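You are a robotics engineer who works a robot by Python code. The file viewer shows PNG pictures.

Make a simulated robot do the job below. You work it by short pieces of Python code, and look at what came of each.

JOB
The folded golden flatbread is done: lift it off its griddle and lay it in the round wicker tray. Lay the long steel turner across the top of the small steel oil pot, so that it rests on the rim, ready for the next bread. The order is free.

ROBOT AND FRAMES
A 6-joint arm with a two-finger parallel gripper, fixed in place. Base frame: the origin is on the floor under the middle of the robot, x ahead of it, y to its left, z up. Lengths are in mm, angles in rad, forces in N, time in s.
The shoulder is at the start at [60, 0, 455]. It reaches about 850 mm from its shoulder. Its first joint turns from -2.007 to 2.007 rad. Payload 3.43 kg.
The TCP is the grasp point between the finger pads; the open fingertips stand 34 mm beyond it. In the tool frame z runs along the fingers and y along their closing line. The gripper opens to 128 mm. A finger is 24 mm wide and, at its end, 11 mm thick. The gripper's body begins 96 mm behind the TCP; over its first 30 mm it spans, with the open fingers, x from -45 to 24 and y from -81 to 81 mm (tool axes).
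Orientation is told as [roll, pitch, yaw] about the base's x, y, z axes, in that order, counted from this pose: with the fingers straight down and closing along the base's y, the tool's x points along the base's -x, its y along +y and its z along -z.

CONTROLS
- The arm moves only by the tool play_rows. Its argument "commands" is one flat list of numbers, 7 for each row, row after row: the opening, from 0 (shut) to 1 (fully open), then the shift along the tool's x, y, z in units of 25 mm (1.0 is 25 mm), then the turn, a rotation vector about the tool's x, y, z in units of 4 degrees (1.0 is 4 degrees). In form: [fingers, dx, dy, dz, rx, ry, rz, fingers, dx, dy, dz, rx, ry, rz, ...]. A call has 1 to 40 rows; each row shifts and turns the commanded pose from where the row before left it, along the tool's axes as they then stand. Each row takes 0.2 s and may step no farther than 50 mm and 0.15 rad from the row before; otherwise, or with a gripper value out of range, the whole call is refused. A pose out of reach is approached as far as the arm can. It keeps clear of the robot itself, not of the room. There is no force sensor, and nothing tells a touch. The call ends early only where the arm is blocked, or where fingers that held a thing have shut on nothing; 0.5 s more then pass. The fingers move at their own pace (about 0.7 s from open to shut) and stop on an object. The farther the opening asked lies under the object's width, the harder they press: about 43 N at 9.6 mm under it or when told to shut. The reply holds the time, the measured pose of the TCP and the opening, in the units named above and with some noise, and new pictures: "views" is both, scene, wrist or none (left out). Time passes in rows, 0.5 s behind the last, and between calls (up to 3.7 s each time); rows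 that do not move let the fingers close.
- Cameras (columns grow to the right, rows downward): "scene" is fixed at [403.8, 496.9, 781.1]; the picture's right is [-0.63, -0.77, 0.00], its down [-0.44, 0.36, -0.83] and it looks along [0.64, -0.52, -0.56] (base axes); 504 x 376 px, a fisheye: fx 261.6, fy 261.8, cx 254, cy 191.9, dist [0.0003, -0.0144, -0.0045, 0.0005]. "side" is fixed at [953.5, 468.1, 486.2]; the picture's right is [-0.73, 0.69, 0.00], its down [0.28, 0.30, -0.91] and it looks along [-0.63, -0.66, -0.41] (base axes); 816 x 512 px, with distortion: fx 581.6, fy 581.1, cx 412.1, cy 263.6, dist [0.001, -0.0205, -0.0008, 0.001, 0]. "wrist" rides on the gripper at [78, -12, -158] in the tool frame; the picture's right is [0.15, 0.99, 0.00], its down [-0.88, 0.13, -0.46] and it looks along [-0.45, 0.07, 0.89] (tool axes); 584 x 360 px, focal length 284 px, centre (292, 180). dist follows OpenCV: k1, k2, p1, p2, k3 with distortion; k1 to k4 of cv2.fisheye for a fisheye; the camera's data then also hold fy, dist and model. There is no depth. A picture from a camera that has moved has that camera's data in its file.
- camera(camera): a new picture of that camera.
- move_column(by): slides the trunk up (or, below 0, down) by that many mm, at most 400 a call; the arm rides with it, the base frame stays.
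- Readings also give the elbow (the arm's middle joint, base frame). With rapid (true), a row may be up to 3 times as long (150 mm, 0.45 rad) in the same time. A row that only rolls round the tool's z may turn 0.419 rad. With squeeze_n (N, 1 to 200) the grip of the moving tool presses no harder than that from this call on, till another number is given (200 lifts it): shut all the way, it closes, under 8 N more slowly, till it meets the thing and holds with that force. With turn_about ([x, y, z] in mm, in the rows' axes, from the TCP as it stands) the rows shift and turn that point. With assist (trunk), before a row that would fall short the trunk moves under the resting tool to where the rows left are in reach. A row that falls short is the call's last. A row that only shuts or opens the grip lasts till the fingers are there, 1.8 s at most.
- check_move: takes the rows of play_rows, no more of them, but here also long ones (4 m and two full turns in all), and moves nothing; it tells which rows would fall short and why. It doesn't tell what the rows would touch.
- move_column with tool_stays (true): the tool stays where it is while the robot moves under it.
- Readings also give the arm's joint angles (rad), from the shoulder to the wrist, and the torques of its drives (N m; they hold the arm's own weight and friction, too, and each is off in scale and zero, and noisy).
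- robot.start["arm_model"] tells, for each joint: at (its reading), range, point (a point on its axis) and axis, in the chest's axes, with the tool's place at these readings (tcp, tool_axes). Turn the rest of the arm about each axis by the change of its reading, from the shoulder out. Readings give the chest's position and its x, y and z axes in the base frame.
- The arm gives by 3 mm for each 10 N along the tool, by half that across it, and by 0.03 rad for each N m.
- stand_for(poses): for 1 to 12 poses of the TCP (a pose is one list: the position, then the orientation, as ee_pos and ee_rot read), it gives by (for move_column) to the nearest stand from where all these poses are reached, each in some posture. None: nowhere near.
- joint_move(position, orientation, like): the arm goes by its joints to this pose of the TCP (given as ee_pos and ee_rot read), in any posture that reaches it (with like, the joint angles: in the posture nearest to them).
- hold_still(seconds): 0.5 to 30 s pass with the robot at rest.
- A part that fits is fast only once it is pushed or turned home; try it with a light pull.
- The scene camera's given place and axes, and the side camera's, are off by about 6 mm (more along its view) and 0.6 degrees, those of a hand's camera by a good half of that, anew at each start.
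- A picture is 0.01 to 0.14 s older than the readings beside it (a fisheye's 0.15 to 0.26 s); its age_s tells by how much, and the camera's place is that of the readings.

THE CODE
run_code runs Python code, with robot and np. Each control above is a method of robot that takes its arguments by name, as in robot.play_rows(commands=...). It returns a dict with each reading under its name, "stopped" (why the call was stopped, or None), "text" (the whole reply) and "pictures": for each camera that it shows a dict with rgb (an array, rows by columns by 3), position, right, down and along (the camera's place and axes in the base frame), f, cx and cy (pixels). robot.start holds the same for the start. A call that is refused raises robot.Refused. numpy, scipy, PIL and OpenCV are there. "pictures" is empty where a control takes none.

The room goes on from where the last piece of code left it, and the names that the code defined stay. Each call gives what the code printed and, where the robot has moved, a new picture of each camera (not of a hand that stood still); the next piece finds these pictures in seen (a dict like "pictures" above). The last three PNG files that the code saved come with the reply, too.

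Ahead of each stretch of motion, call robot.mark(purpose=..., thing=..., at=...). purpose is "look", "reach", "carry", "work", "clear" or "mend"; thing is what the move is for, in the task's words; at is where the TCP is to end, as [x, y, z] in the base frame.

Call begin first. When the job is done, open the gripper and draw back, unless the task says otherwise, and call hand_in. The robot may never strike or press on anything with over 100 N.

Request:
begin()

```text
The code runs in /workdir/runs/start0.
clock: 0.0
ee_pos: [210.6, -438.2, 394.8]
ee_rot: [-0.001, 0.001, 0.0]
finger_gap: 128.1
joint angles: [1.241, 0.461, 0.0, 1.419, 0.0, 1.262, -1.241]
joint torques: [0.81, -12.2, -0.64, -5.32, 0.11, -0.09, -0.02]
elbow: [112.0, -156.7, 701.7]
trunk travel left (down, up): [-135.0, 855.0]
chest position: [-0.6, 0.8, 454.8]
chest axes: [[1.0, 0.0, 0.0], [0.0, 1.0, 0.0], [0.0, 0.0, 1.0]]
at 0 s; pictures: scene, wrist, side
```

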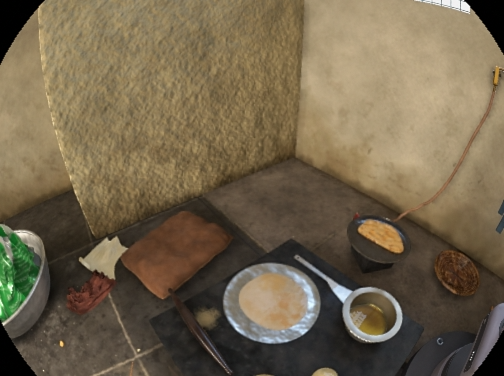

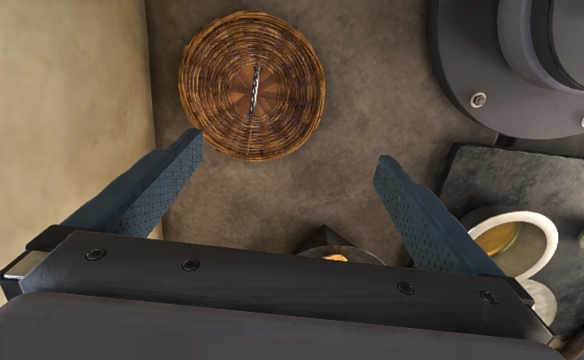

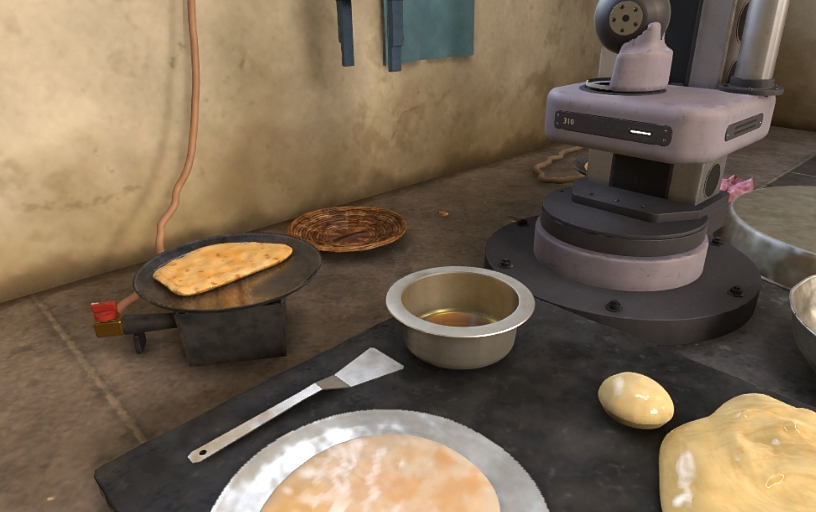

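```python
import cv2, json
from PIL import Image
S=robot.start
print(S.keys())
for k,v in S['pictures'].items():
    print(k,{a:(b if a!='rgb' else b.shape) for a,b in v.items()})
print(S['arm_model'])
def save(rgb,name,box=None,sc=2):
    im=Image.fromarray(rgb)
    if box: im=im.crop(box)
    im=im.resize((int(im.width*sc),int(im.height*sc)),Image.BICUBIC); im.save(name)
save(S['pictures']['side']['rgb'],'side.png',None,2)
save(S['pictures']['scene']['rgb'],'scene.png',(200,170,504,376),5)
save(S['pictures']['wrist']['rgb'],'wrist.png',None,2.5)
```

```text
dict_keys(['stopped', 'text', 'clock', 'ee_pos', 'ee_rot', 'finger_gap', 'joint angles', 'joint torques', 'elbow', 'trunk travel left (down, up)', 'chest position', 'chest axes', 'pictures', 'arm_model'])
scene {'position': array([403.8, 496.9, 781.1]), 'right': array([-0.6325, -0.7746,  0.    ]), 'down': array([-0.4374,  0.3572, -0.8253]), 'along': array([ 0.6392, -0.522 , -0.5647]), 'f': 261.6, 'cx': 254.0, 'cy': 191.9, 'fy': 261.8, 'dist': array([ 0.0003, -0.0144, -0.0045,  0.0005]), 'model': 'fisheye', 'age_s': 0.227, 'rgb': (376, 504, 3)}
wrist {'position': array([ 132.4, -448.4,  554.1]), 'right': array([-0.1452,  0.9894, -0.0014]), 'down': array([0.8808, 0.1299, 0.4553]), 'along': array([ 0.4507,  0.0649, -0.8903]), 'f': 284.5, 'cx': 292.0, 'cy': 180.0, 'age_s': 0.051, 'rgb': (360, 584, 3)}
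side {'position': array([953.5, 468.1, 486.2]), 'right': array([-0.7265,  0.6872,  0.    ]), 'down': array([ 0.28  ,  0.2959, -0.9133]), 'along': array([-0.6276, -0.6635, -0.4074]), 'f': 581.6, 'cx': 412.1, 'cy': 263.6, 'fy': 581.1, 'dist': array([ 0.001 , -0.0205, -0.0008,  0.001 ,  0.    ]), 'model': 'radial', 'age_s': 0.05, 'rgb': (512, 816, 3)}
{'at': [1.2411, 0.46112, 0.0, 1.41878, 0.0, 1.2617, -1.2411], 'range': [[-1.95477, 1.95477], [-0.31416, 2.70526], [0.0, 0.0], [0.03491, 2.56563], [-2.86234, 2.86234], [-2.00713, 2.00713], [-3.00197, 3.00197]], 'point': [[60.0, 0.0, -100.0], [60.0, 0.0, 0.0], [72.8, -37.5, 79.8], [112.9, -154.7, 250.4], [146.3, -252.2, 254.2], [209.8, -437.9, 191.6], [209.8, -437.9, 121.6]], 'axis': [[0.0, 0.0, -1.0], [0.9462, 0.3237, 0.0], [0.0, 0.0, 0.0], [0.9462, 0.3237, 0.0], [0.3084, -0.9013, -0.3042], [0.9461, 0.3237, 0.0], [0.0, -0.0001, -1.0]], 'slides': [False, False, False, False, False, False, False], 'tcp': [209.8, -437.9, -59.4], 'tool_axes': [[-1.0, 0.0, 0.0], [0.0, 1.0, -0.0001], [0.0, -0.0001, -1.0]]}
at 0 s; pictures: side.png, scene.png, wrist.png
```

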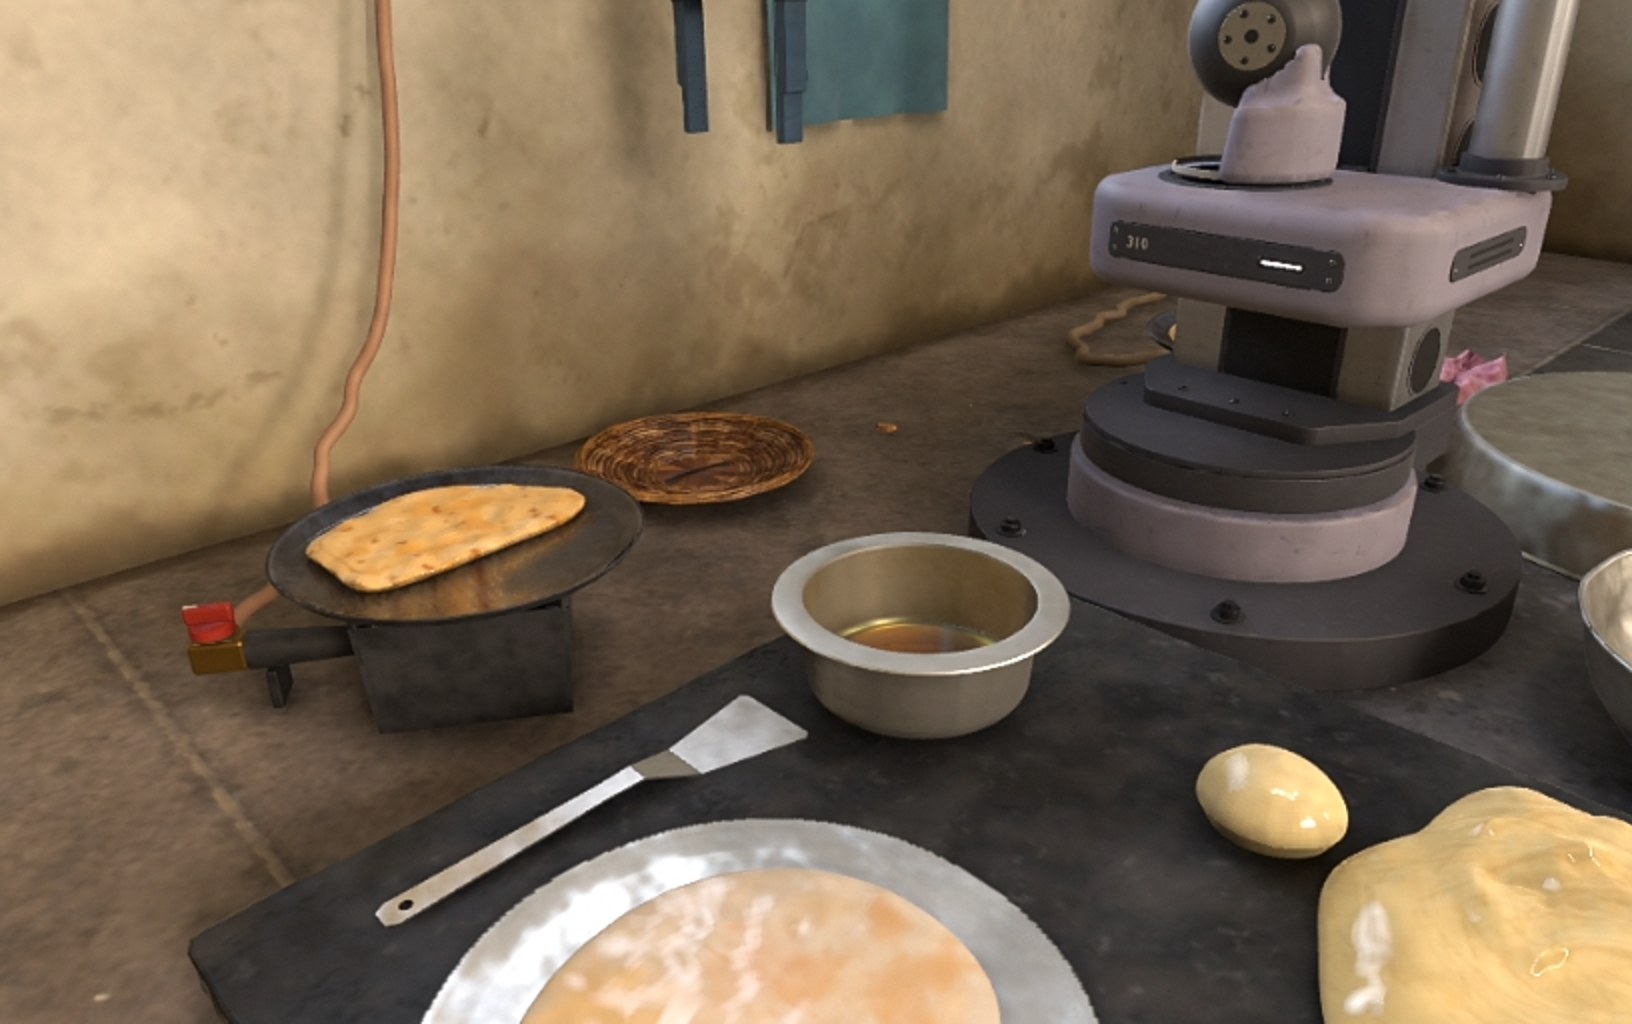

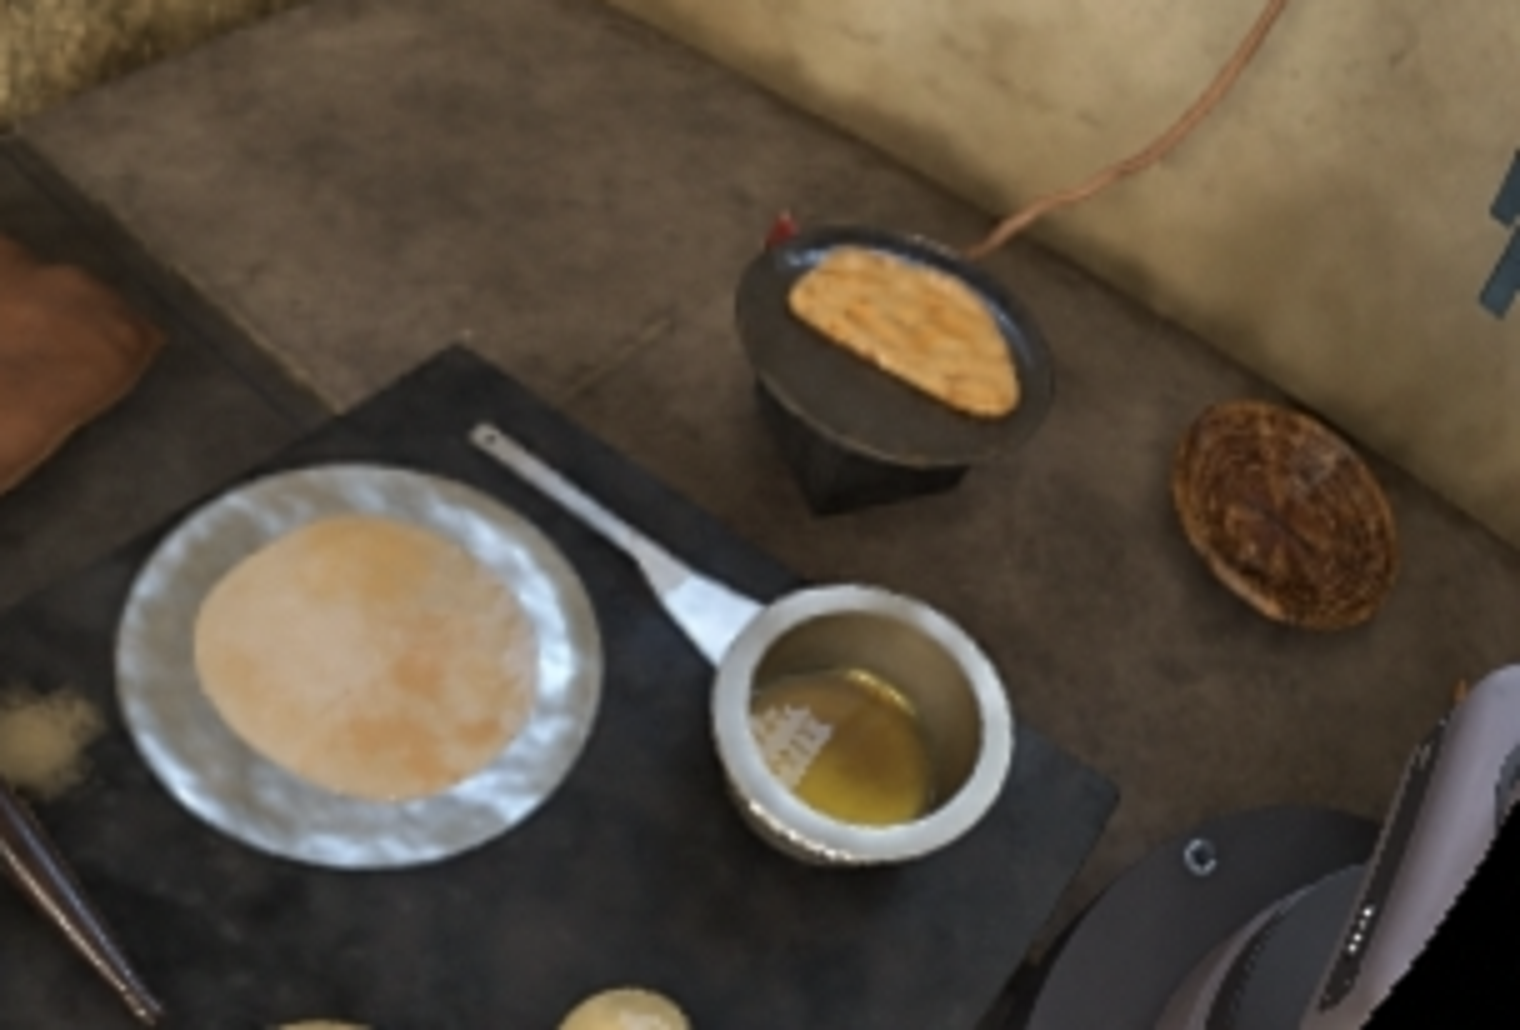

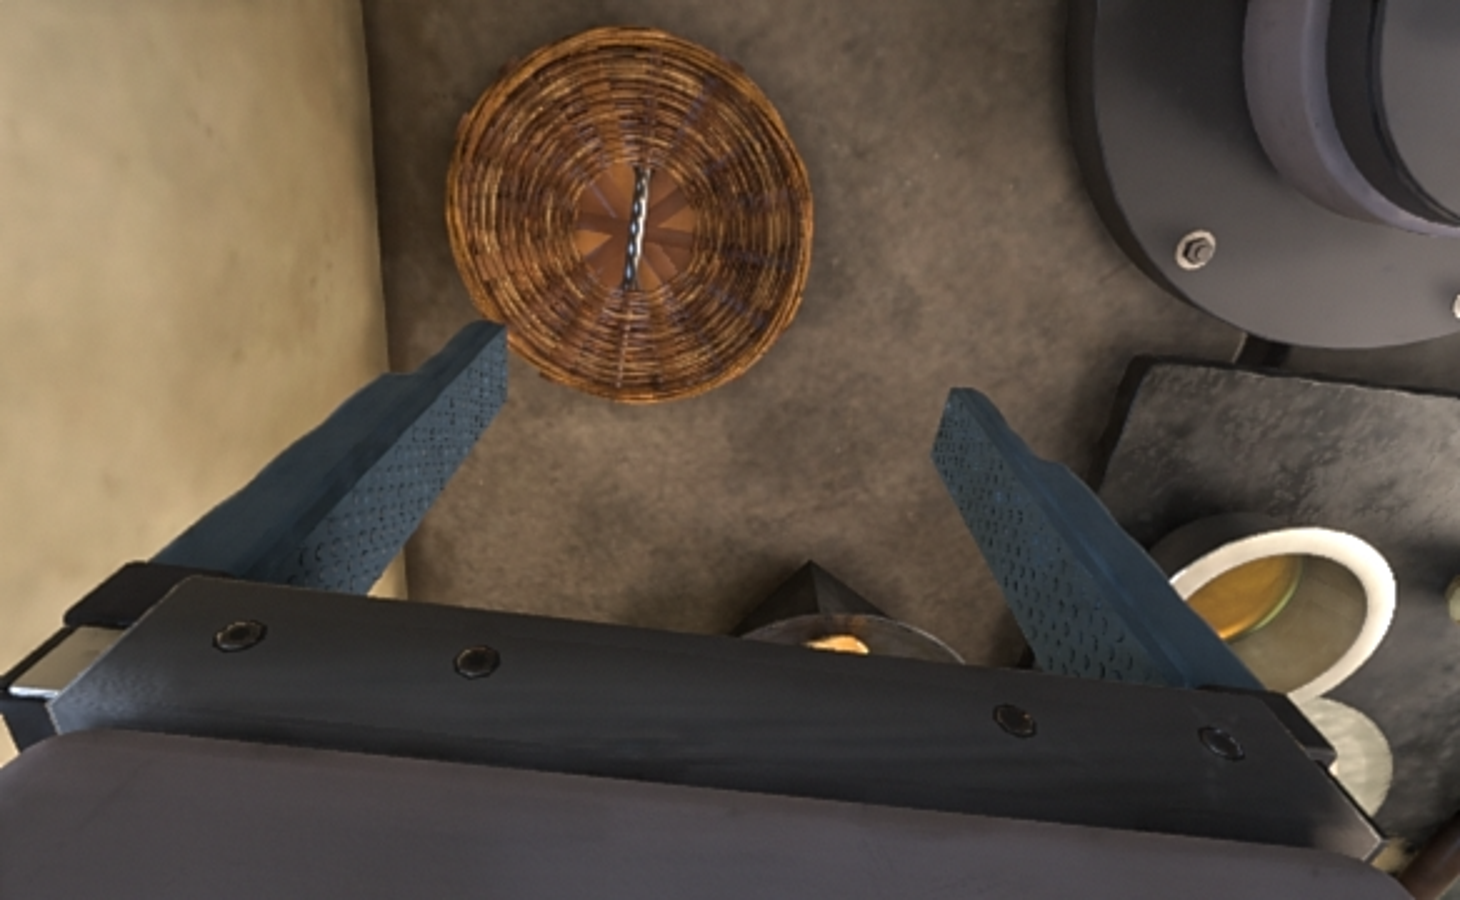

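```python
from scipy.spatial.transform import Rotation as Rot
from scipy.optimize import least_squares
def Kof(c): return np.array([[c['f'],0,c['cx']],[0,c.get('fy',c['f']),c['cy']],[0,0,1.]])
def Rof(c): return np.array([c['right'],c['down'],c['along']],float)
def ray(c,uv):
    uv=np.array(uv,float).reshape(-1,1,2)
    m=c.get('model')
    if m=='fisheye': n=cv2.fisheye.undistortPoints(uv,Kof(c),np.array(c['dist'],float))
    elif m: n=cv2.undistortPoints(uv,Kof(c),np.array(c['dist'],float))
    else: n=cv2.undistortPoints(uv,Kof(c),None)
    n=n.reshape(-1,2); d=np.c_[n,np.ones(len(n))]@Rof(c)
    return (d/np.linalg.norm(d,axis=1,keepdims=True))
def proj(c,P):
    P=(np.array(P,float).reshape(-1,3)-c['position'])@Rof(c).T
    m=c.get('model')
    if m=='fisheye': uv,_=cv2.fisheye.projectPoints(P.reshape(-1,1,3),np.zeros(3),np.zeros(3),Kof(c),np.array(c['dist'],float))
    else: uv,_=cv2.projectPoints(P.reshape(-1,1,3),np.zeros(3),np.zeros(3),Kof(c),np.array(c['dist'],float) if m else None)
    return uv.reshape(-1,2)
def onz(c,uv,z):
    d=ray(c,uv); t=(z-c['position'][2])/d[:,2]; return c['position']+d*t[:,None]
def tri(*obs):
    A=np.zeros((3,3));b=np.zeros(3);L=[]
    for c,uv in obs:
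        d=ray(c,uv)[0];M=np.eye(3)-np.outer(d,d);A+=M;b+=M@c['position'];L.append((M,c['position']))
    p=np.linalg.solve(A,b)
    return p,[round(float(np.linalg.norm(M@(p-o))),1) for M,o in L]
def avg(cam,n=6):
    ps=[robot.camera(camera=cam)['pictures'][cam] for i in range(n)]
    c=dict(ps[0]); c['rgb']=np.mean([p['rgb'].astype(float) for p in ps],0).round().astype(np.uint8)
    for k in ['position','right','down','along']: c[k]=np.mean([p[k] for p in ps],0)
    return c
np.set_printoptions(precision=1,suppress=True)
SD=avg('side');SC=avg('scene');W0=avg('wrist')
from PIL import ImageDraw
def zoom(c,name,box,sc,gam=1.0,pts=None,lines=None,step=10):
    rgb=c['rgb']
    if gam!=1: rgb=(255*(rgb/255.)**gam).astype(np.uint8)
    im=Image.fromarray(rgb).crop(box); im=im.resize((int(im.width*sc),int(im.height*sc)),Image.BICUBIC)
    d=ImageDraw.Draw(im)
    T=lambda u,v:((u+.5-box[0])*sc,(v+.5-box[1])*sc)
    for u in range((box[0]//step+1)*step,box[2],step):
        x,_=T(u,0); d.line([x,0,x,6],fill='yellow'); d.text((x-8,8),str(u),fill='yellow')
    for v in range((box[1]//step+1)*step,box[3],step):
        _,y=T(0,v); d.line([0,y,6,y],fill='yellow'); d.text((8,y-5),str(v),fill='yellow')
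    if pts is not None:
        for u,v in pts:
            x,y=T(u,v); d.ellipse([x-2,y-2,x+2,y+2],fill='red')
    if lines is not None:
        for L in lines: d.line([T(u,v) for u,v in L],fill='cyan')
    im.save(name)
zoom(SD,'a.png',(120,190,420,380),5,0.7)
zoom(SD,'b.png',(170,320,420,480),6,0.7)
zoom(SC,'c.png',(280,195,430,355),8,0.7)
print(robot.camera(camera='side')['text'])
```

```text
taken
at 0 s; pictures: a.png, b.png, c.png
```

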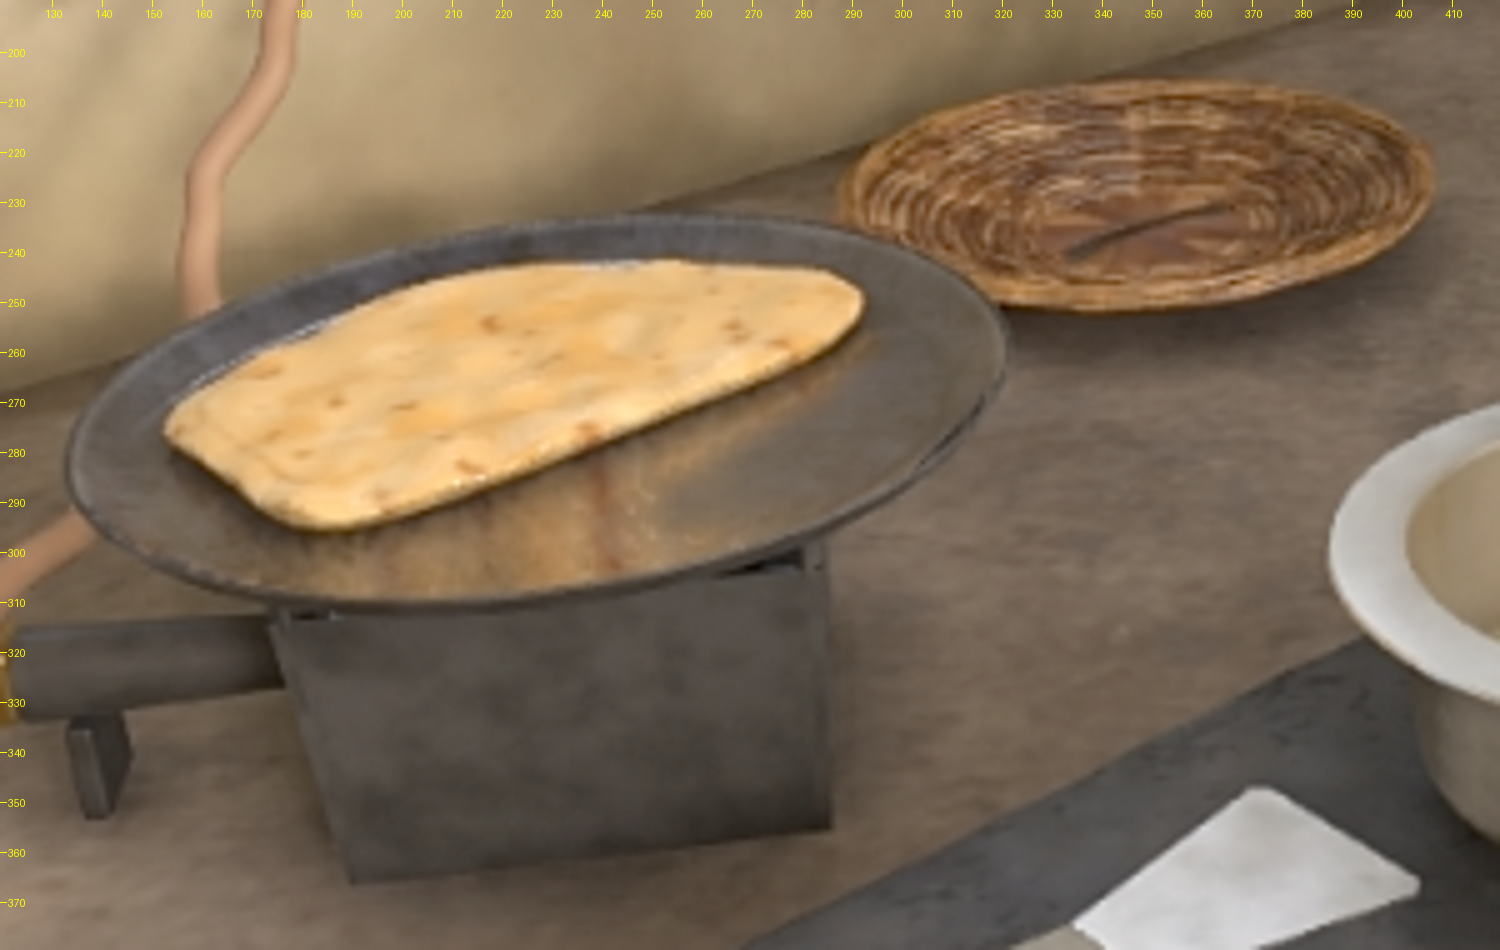

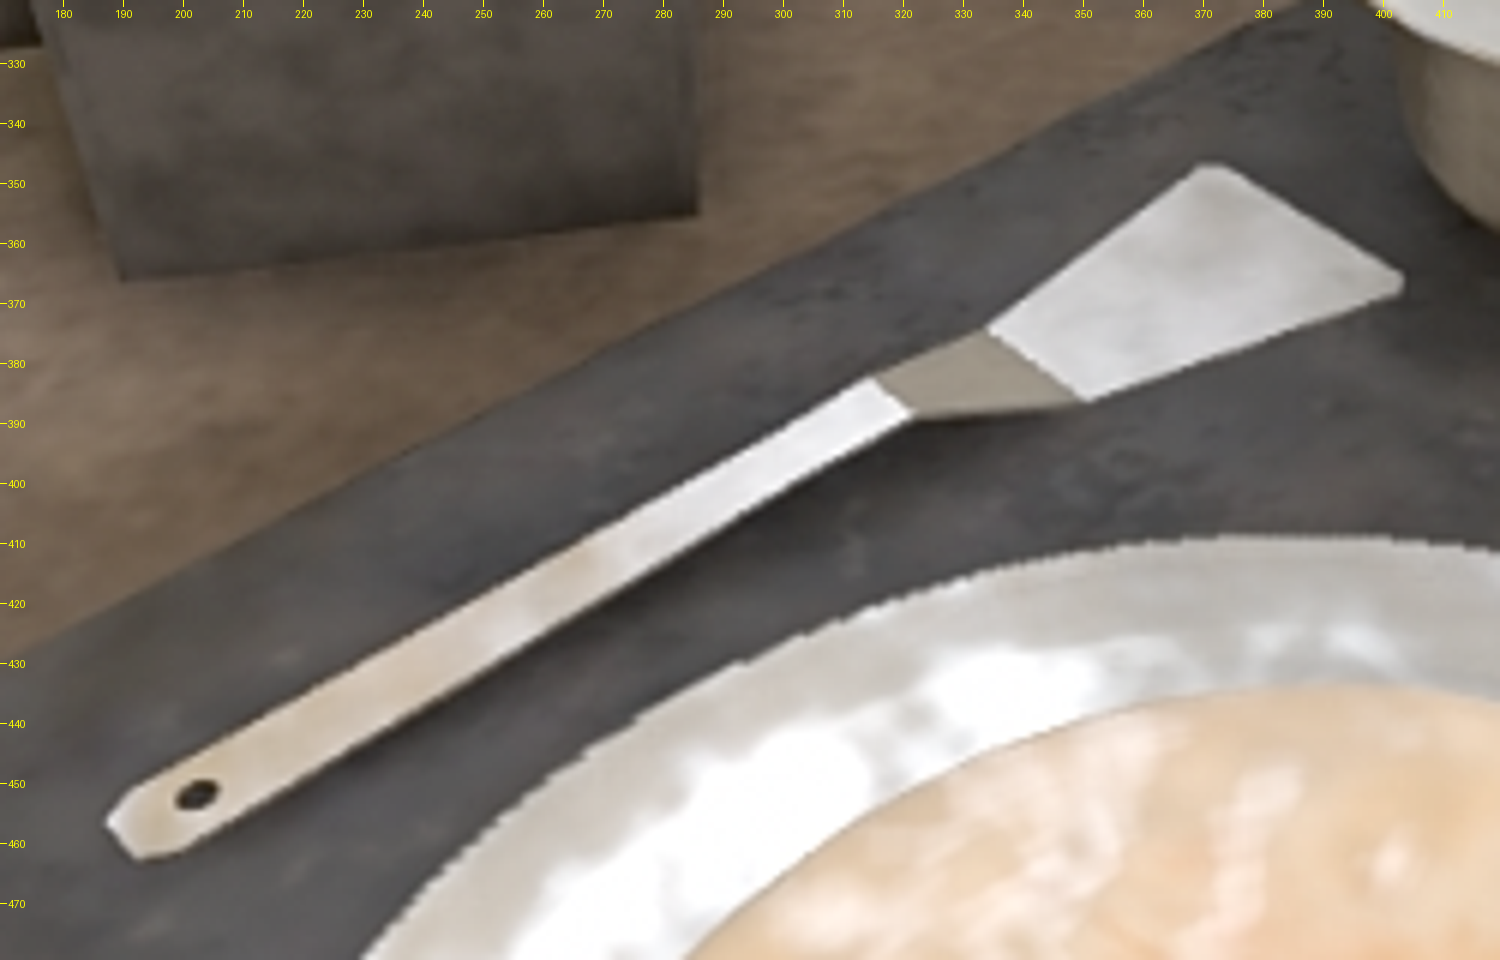

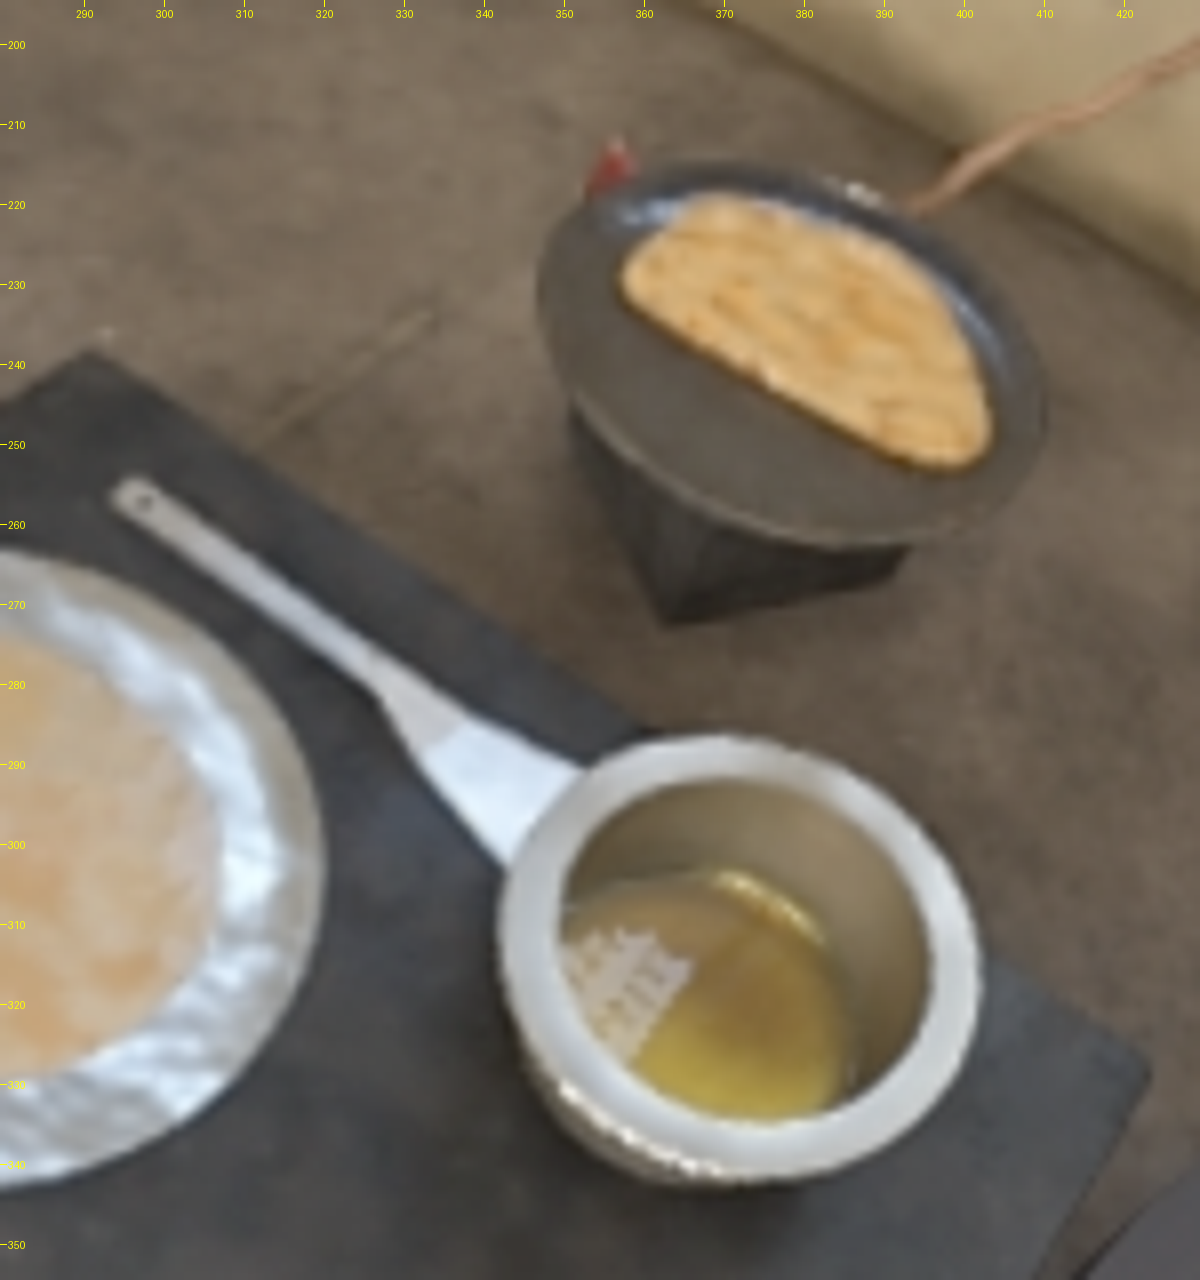

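```python
def Z(box,sc): return lambda x,y:(x/sc+box[0]-.5,y/sc+box[1]-.5)
A=Z((120,190),5);B=Z((170,320),6);C=Z((280,195),8);S2=Z((0,0),2);C5=Z((200,170),5);W25=Z((0,0),2.5)
pairs={'hole':(B(197,795),C(145,502)),'neckL':(B(914,414),C(380,699)),'neckR':(B(872,376),C(397,667)),'heelL':(B(1088,402),C(420,754)),'heelR':(B(986,328),C(469,718)),
'slabcorner':(S2(190,940),C(90,350)),'stove':(A(832,828),C(668,628))}
for k,(a,b) in pairs.items(): print(k,*tri((SD,a),(SC,b)))
def fitcirc(obs,p0):
    def res(p):
        r=[]
        for c,uv in obs:
            P=onz(c,uv,p[2]); r+=list(np.linalg.norm(P[:,:2]-p[:2],axis=1)-p[3])
        return np.array(r)
    s=least_squares(res,p0); return s.x,s.fun
gS=[A(*p) for p in [(66,465),(100,390),(220,310),(400,243),(650,213),(850,228),(960,275),(1008,345),(960,440),(830,520),(600,585),(400,605),(200,590),(100,535)]]
gC=[C(*p) for p in [(537,290),(560,228),(640,175),(730,162),(860,184),(960,245),(1030,330),(1047,410),(1020,490),(940,540),(850,547),(740,520),(640,465),(570,385)]]
print('griddle',*fitcirc([(SD,gS),(SC,gC)],[550,-400,120,130]))
pS=[S2(*p) for p in [(772,600),(800,560),(860,537),(920,532),(1000,545),(1050,572),(1070,607),(1040,650),(980,672),(920,676),(850,665),(795,636)]]
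pC=[C(*p) for p in [(499,920),(520,840),(590,765),(720,735),(850,765),(940,845),(980,970),(950,1080),(870,1150),(760,1172),(640,1135),(540,1045)]]
pW=[W25(*p) for p in [(1175,578),(1240,540),(1310,527),(1370,546),(1396,600),(1370,660),(1320,695)]]
print('pot',*fitcirc([(SD,pS),(SC,pC)],[400,-100,120,90]))
print('pot3',*fitcirc([(SD,pS),(SC,pC),(W0,pW)],[400,-100,120,90]))
tS=[A(*p) for p in [(838,195),(900,128),(1030,88),(1170,79),(1320,94),(1410,135),(1435,185),(1400,235),(1280,285),(1130,305),(1010,303)]]
tC=[C5(*p) for p in [(1172,480),(1195,420),(1250,401),(1320,428),(1380,490),(1399,555),(1375,615),(1320,630),(1250,600),(1195,545)]]
tW=[W25(*p) for p in [(446,215),(470,115),(540,50),(630,27),(720,52),(790,130),(814,225),(790,320),(720,383),(640,404),(550,380),(475,305)]]
print('tray',*fitcirc([(SD,tS),(SC,tC),(W0,tW)],[200,-500,40,110]))
print('tray',*fitcirc([(SD,tS),(W0,tW)],[200,-500,40,110]))
# finger tips
tips=[[210.6+dx,-438.2+dy,394.8-34] for dy in(-75,-64,64,75) for dx in(-12,12)]
zoom(SD,'a.png',(320,0,420,90),10,0.7,pts=proj(SD,tips))
zoom(W0,'b.png',(150,100,420,220),5,0.7,pts=proj(W0,tips))
zoom(SC,'c.png',(460,180,504,250),14,0.7,pts=proj(SC,tips))
```

```text
hole [789.2 -22.5  63.5] [0.6, 0.6]
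neckL [641.3 -14.5  70.9] [2.4, 2.4]
neckR [644.2 -26.5  76.7] [0.3, 0.3]
heelL [610.2  -3.3  67.1] [1.1, 1.1]
heelR [608.6 -37.3  65.1] [1.0, 1.0]
slabcorner [878.7 -77.3  59.6] [0.6, 0.6]
stove [ 585.9 -192.7    9.8] [0.7, 0.7]
griddle [ 607.4 -284.9  132.6  134.5] [ 1.6  1.3  0.6  6.5  5.2  4.5 -1.2 -4.2 -4.5 -2.1  0.5  3.7  7.7  3.7
 -0.9 -3.1 -6.1 -6.5 -2.  -3.7 -2.9 -2.8  0.9  2.9  2.2  0.5  0.5 -2.1]
pot [446.4  22.2 138.4  96.6] [ 0.  -0.9  2.3  4.1  3.1 -0.2 -1.4 -0.2  2.9  3.9  3.5  0.1 -0.5 -1.2
 -1.6 -3.4 -0.6 -0.9 -2.1 -1.1 -0.5 -0.8 -2.5 -1.9]
pot3 [441.6  13.2 131.7  97.3] [-3.  -1.3  4.9  8.8  9.2  5.8  3.2  1.4  2.2  1.7  0.  -3.8  6.4  5.2
  3.  -2.6 -3.6 -6.4 -8.5 -6.  -2.9 -0.3  1.   4.   4.4  2.5  0.  -4.9
 -7.8 -5.3 -7.5]
tray [ 235.4 -495.    42.4  131.6] [ -0.3  10.   18.5  16.2  12.8   2.   -3.7  -3.4   0.5   3.5   6.8   9.6
  -3.7 -11.8 -23.3 -20.7 -10.4   4.9  12.9  14.1  15.6   6.2   3.7  -1.1
  -3.1  -4.8 -10.2 -13.3 -12.9 -12.3  -6.   -0.1   3.7]
tray [ 234.1 -502.9   42.4  132.2] [-4.5  2.2 10.   9.   8.8  2.2  0.3  3.   7.9  9.9 11.4 -2.2 -4.4 -7.2
 -6.  -4.2 -5.9 -6.5 -5.7 -7.3 -4.6 -3.1 -3. ]
at 0 s; pictures: a.png, b.png, c.png
```

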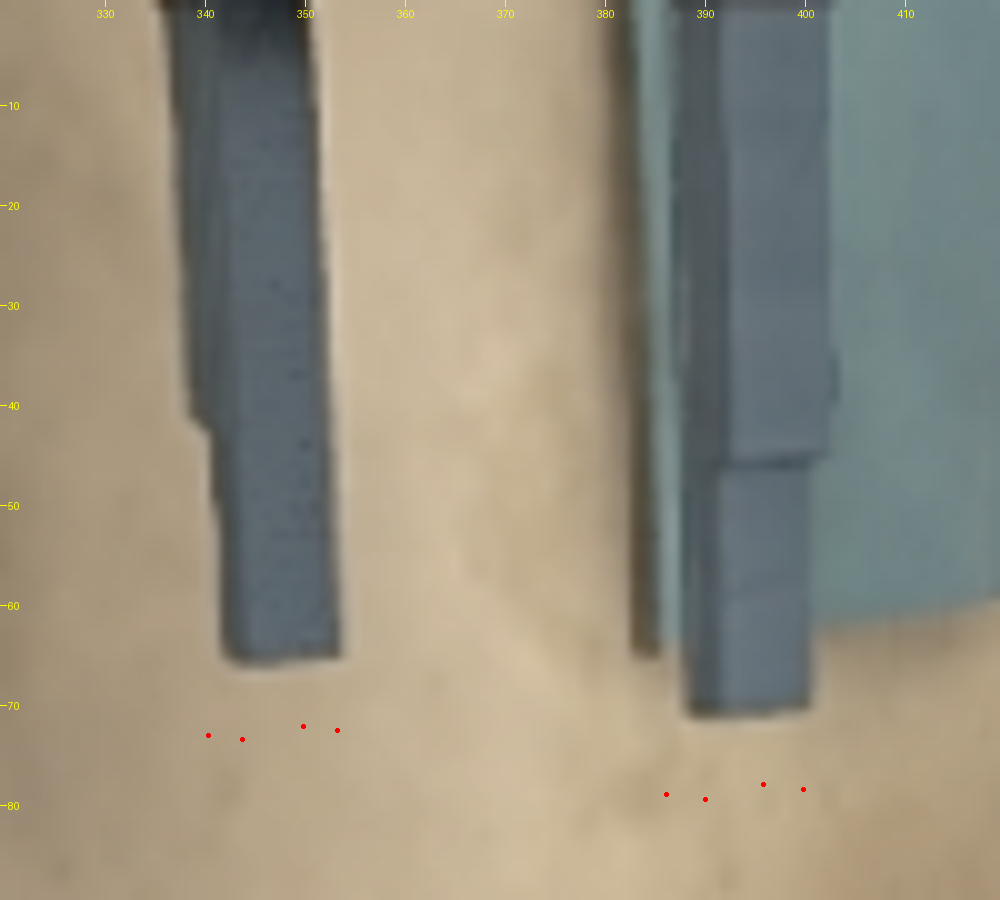

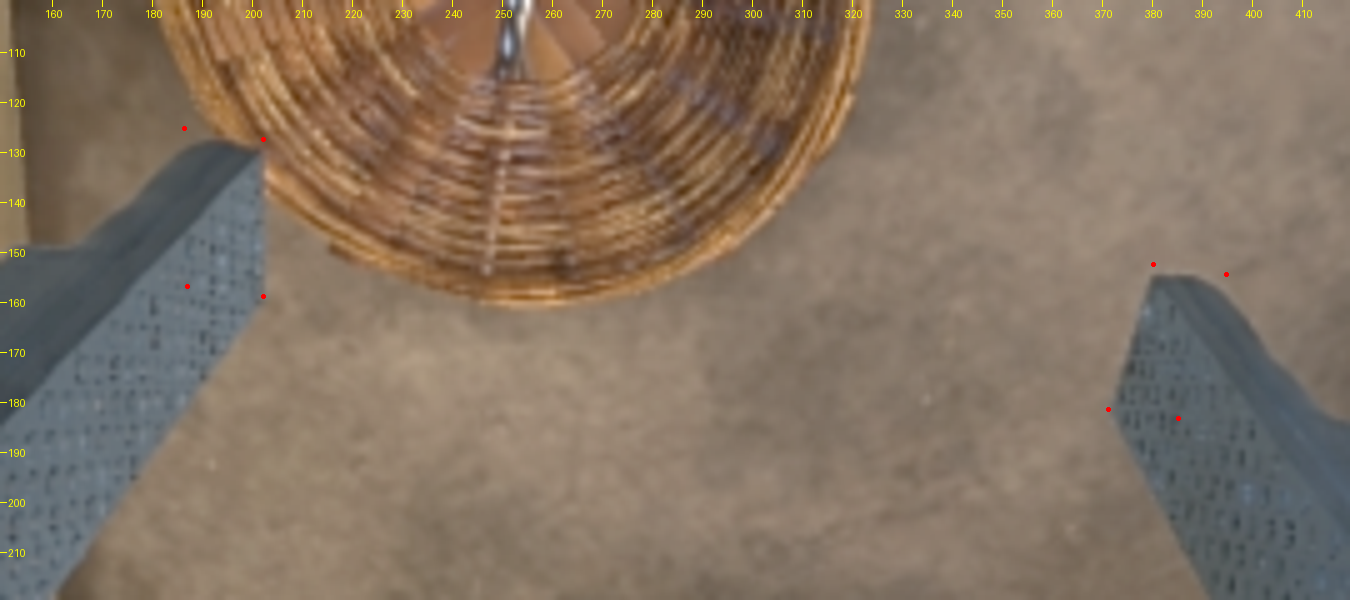

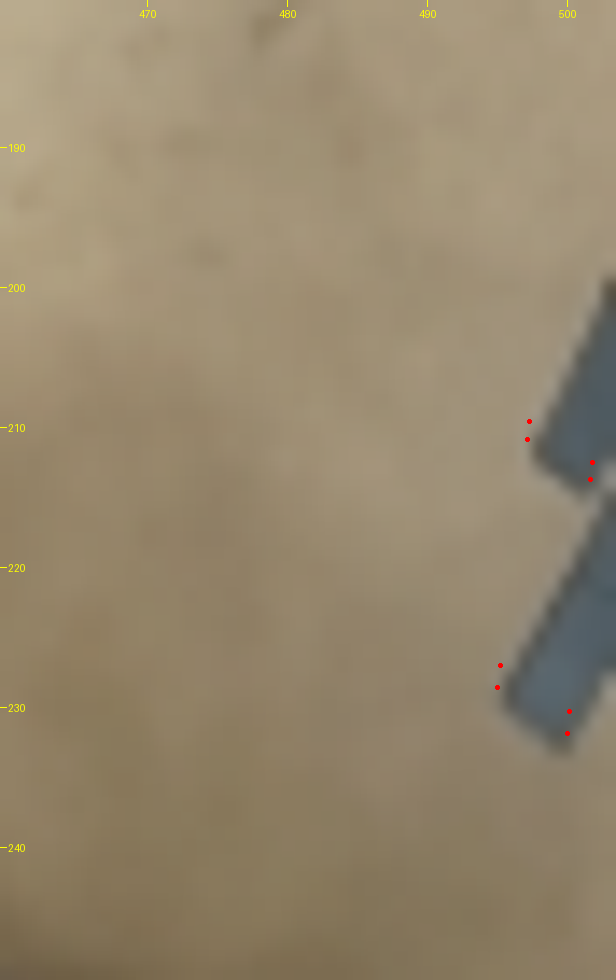

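```python
zoom(SD,'a.png',(470,180,790,360),5,0.55)
zoom(W0,'b.png',(400,0,584,340),4,0.55)
zoom(SC,'c.png',(390,235,504,376),9,0.55)
```

```text
at 0 s; pictures: a.png, b.png, c.png
```

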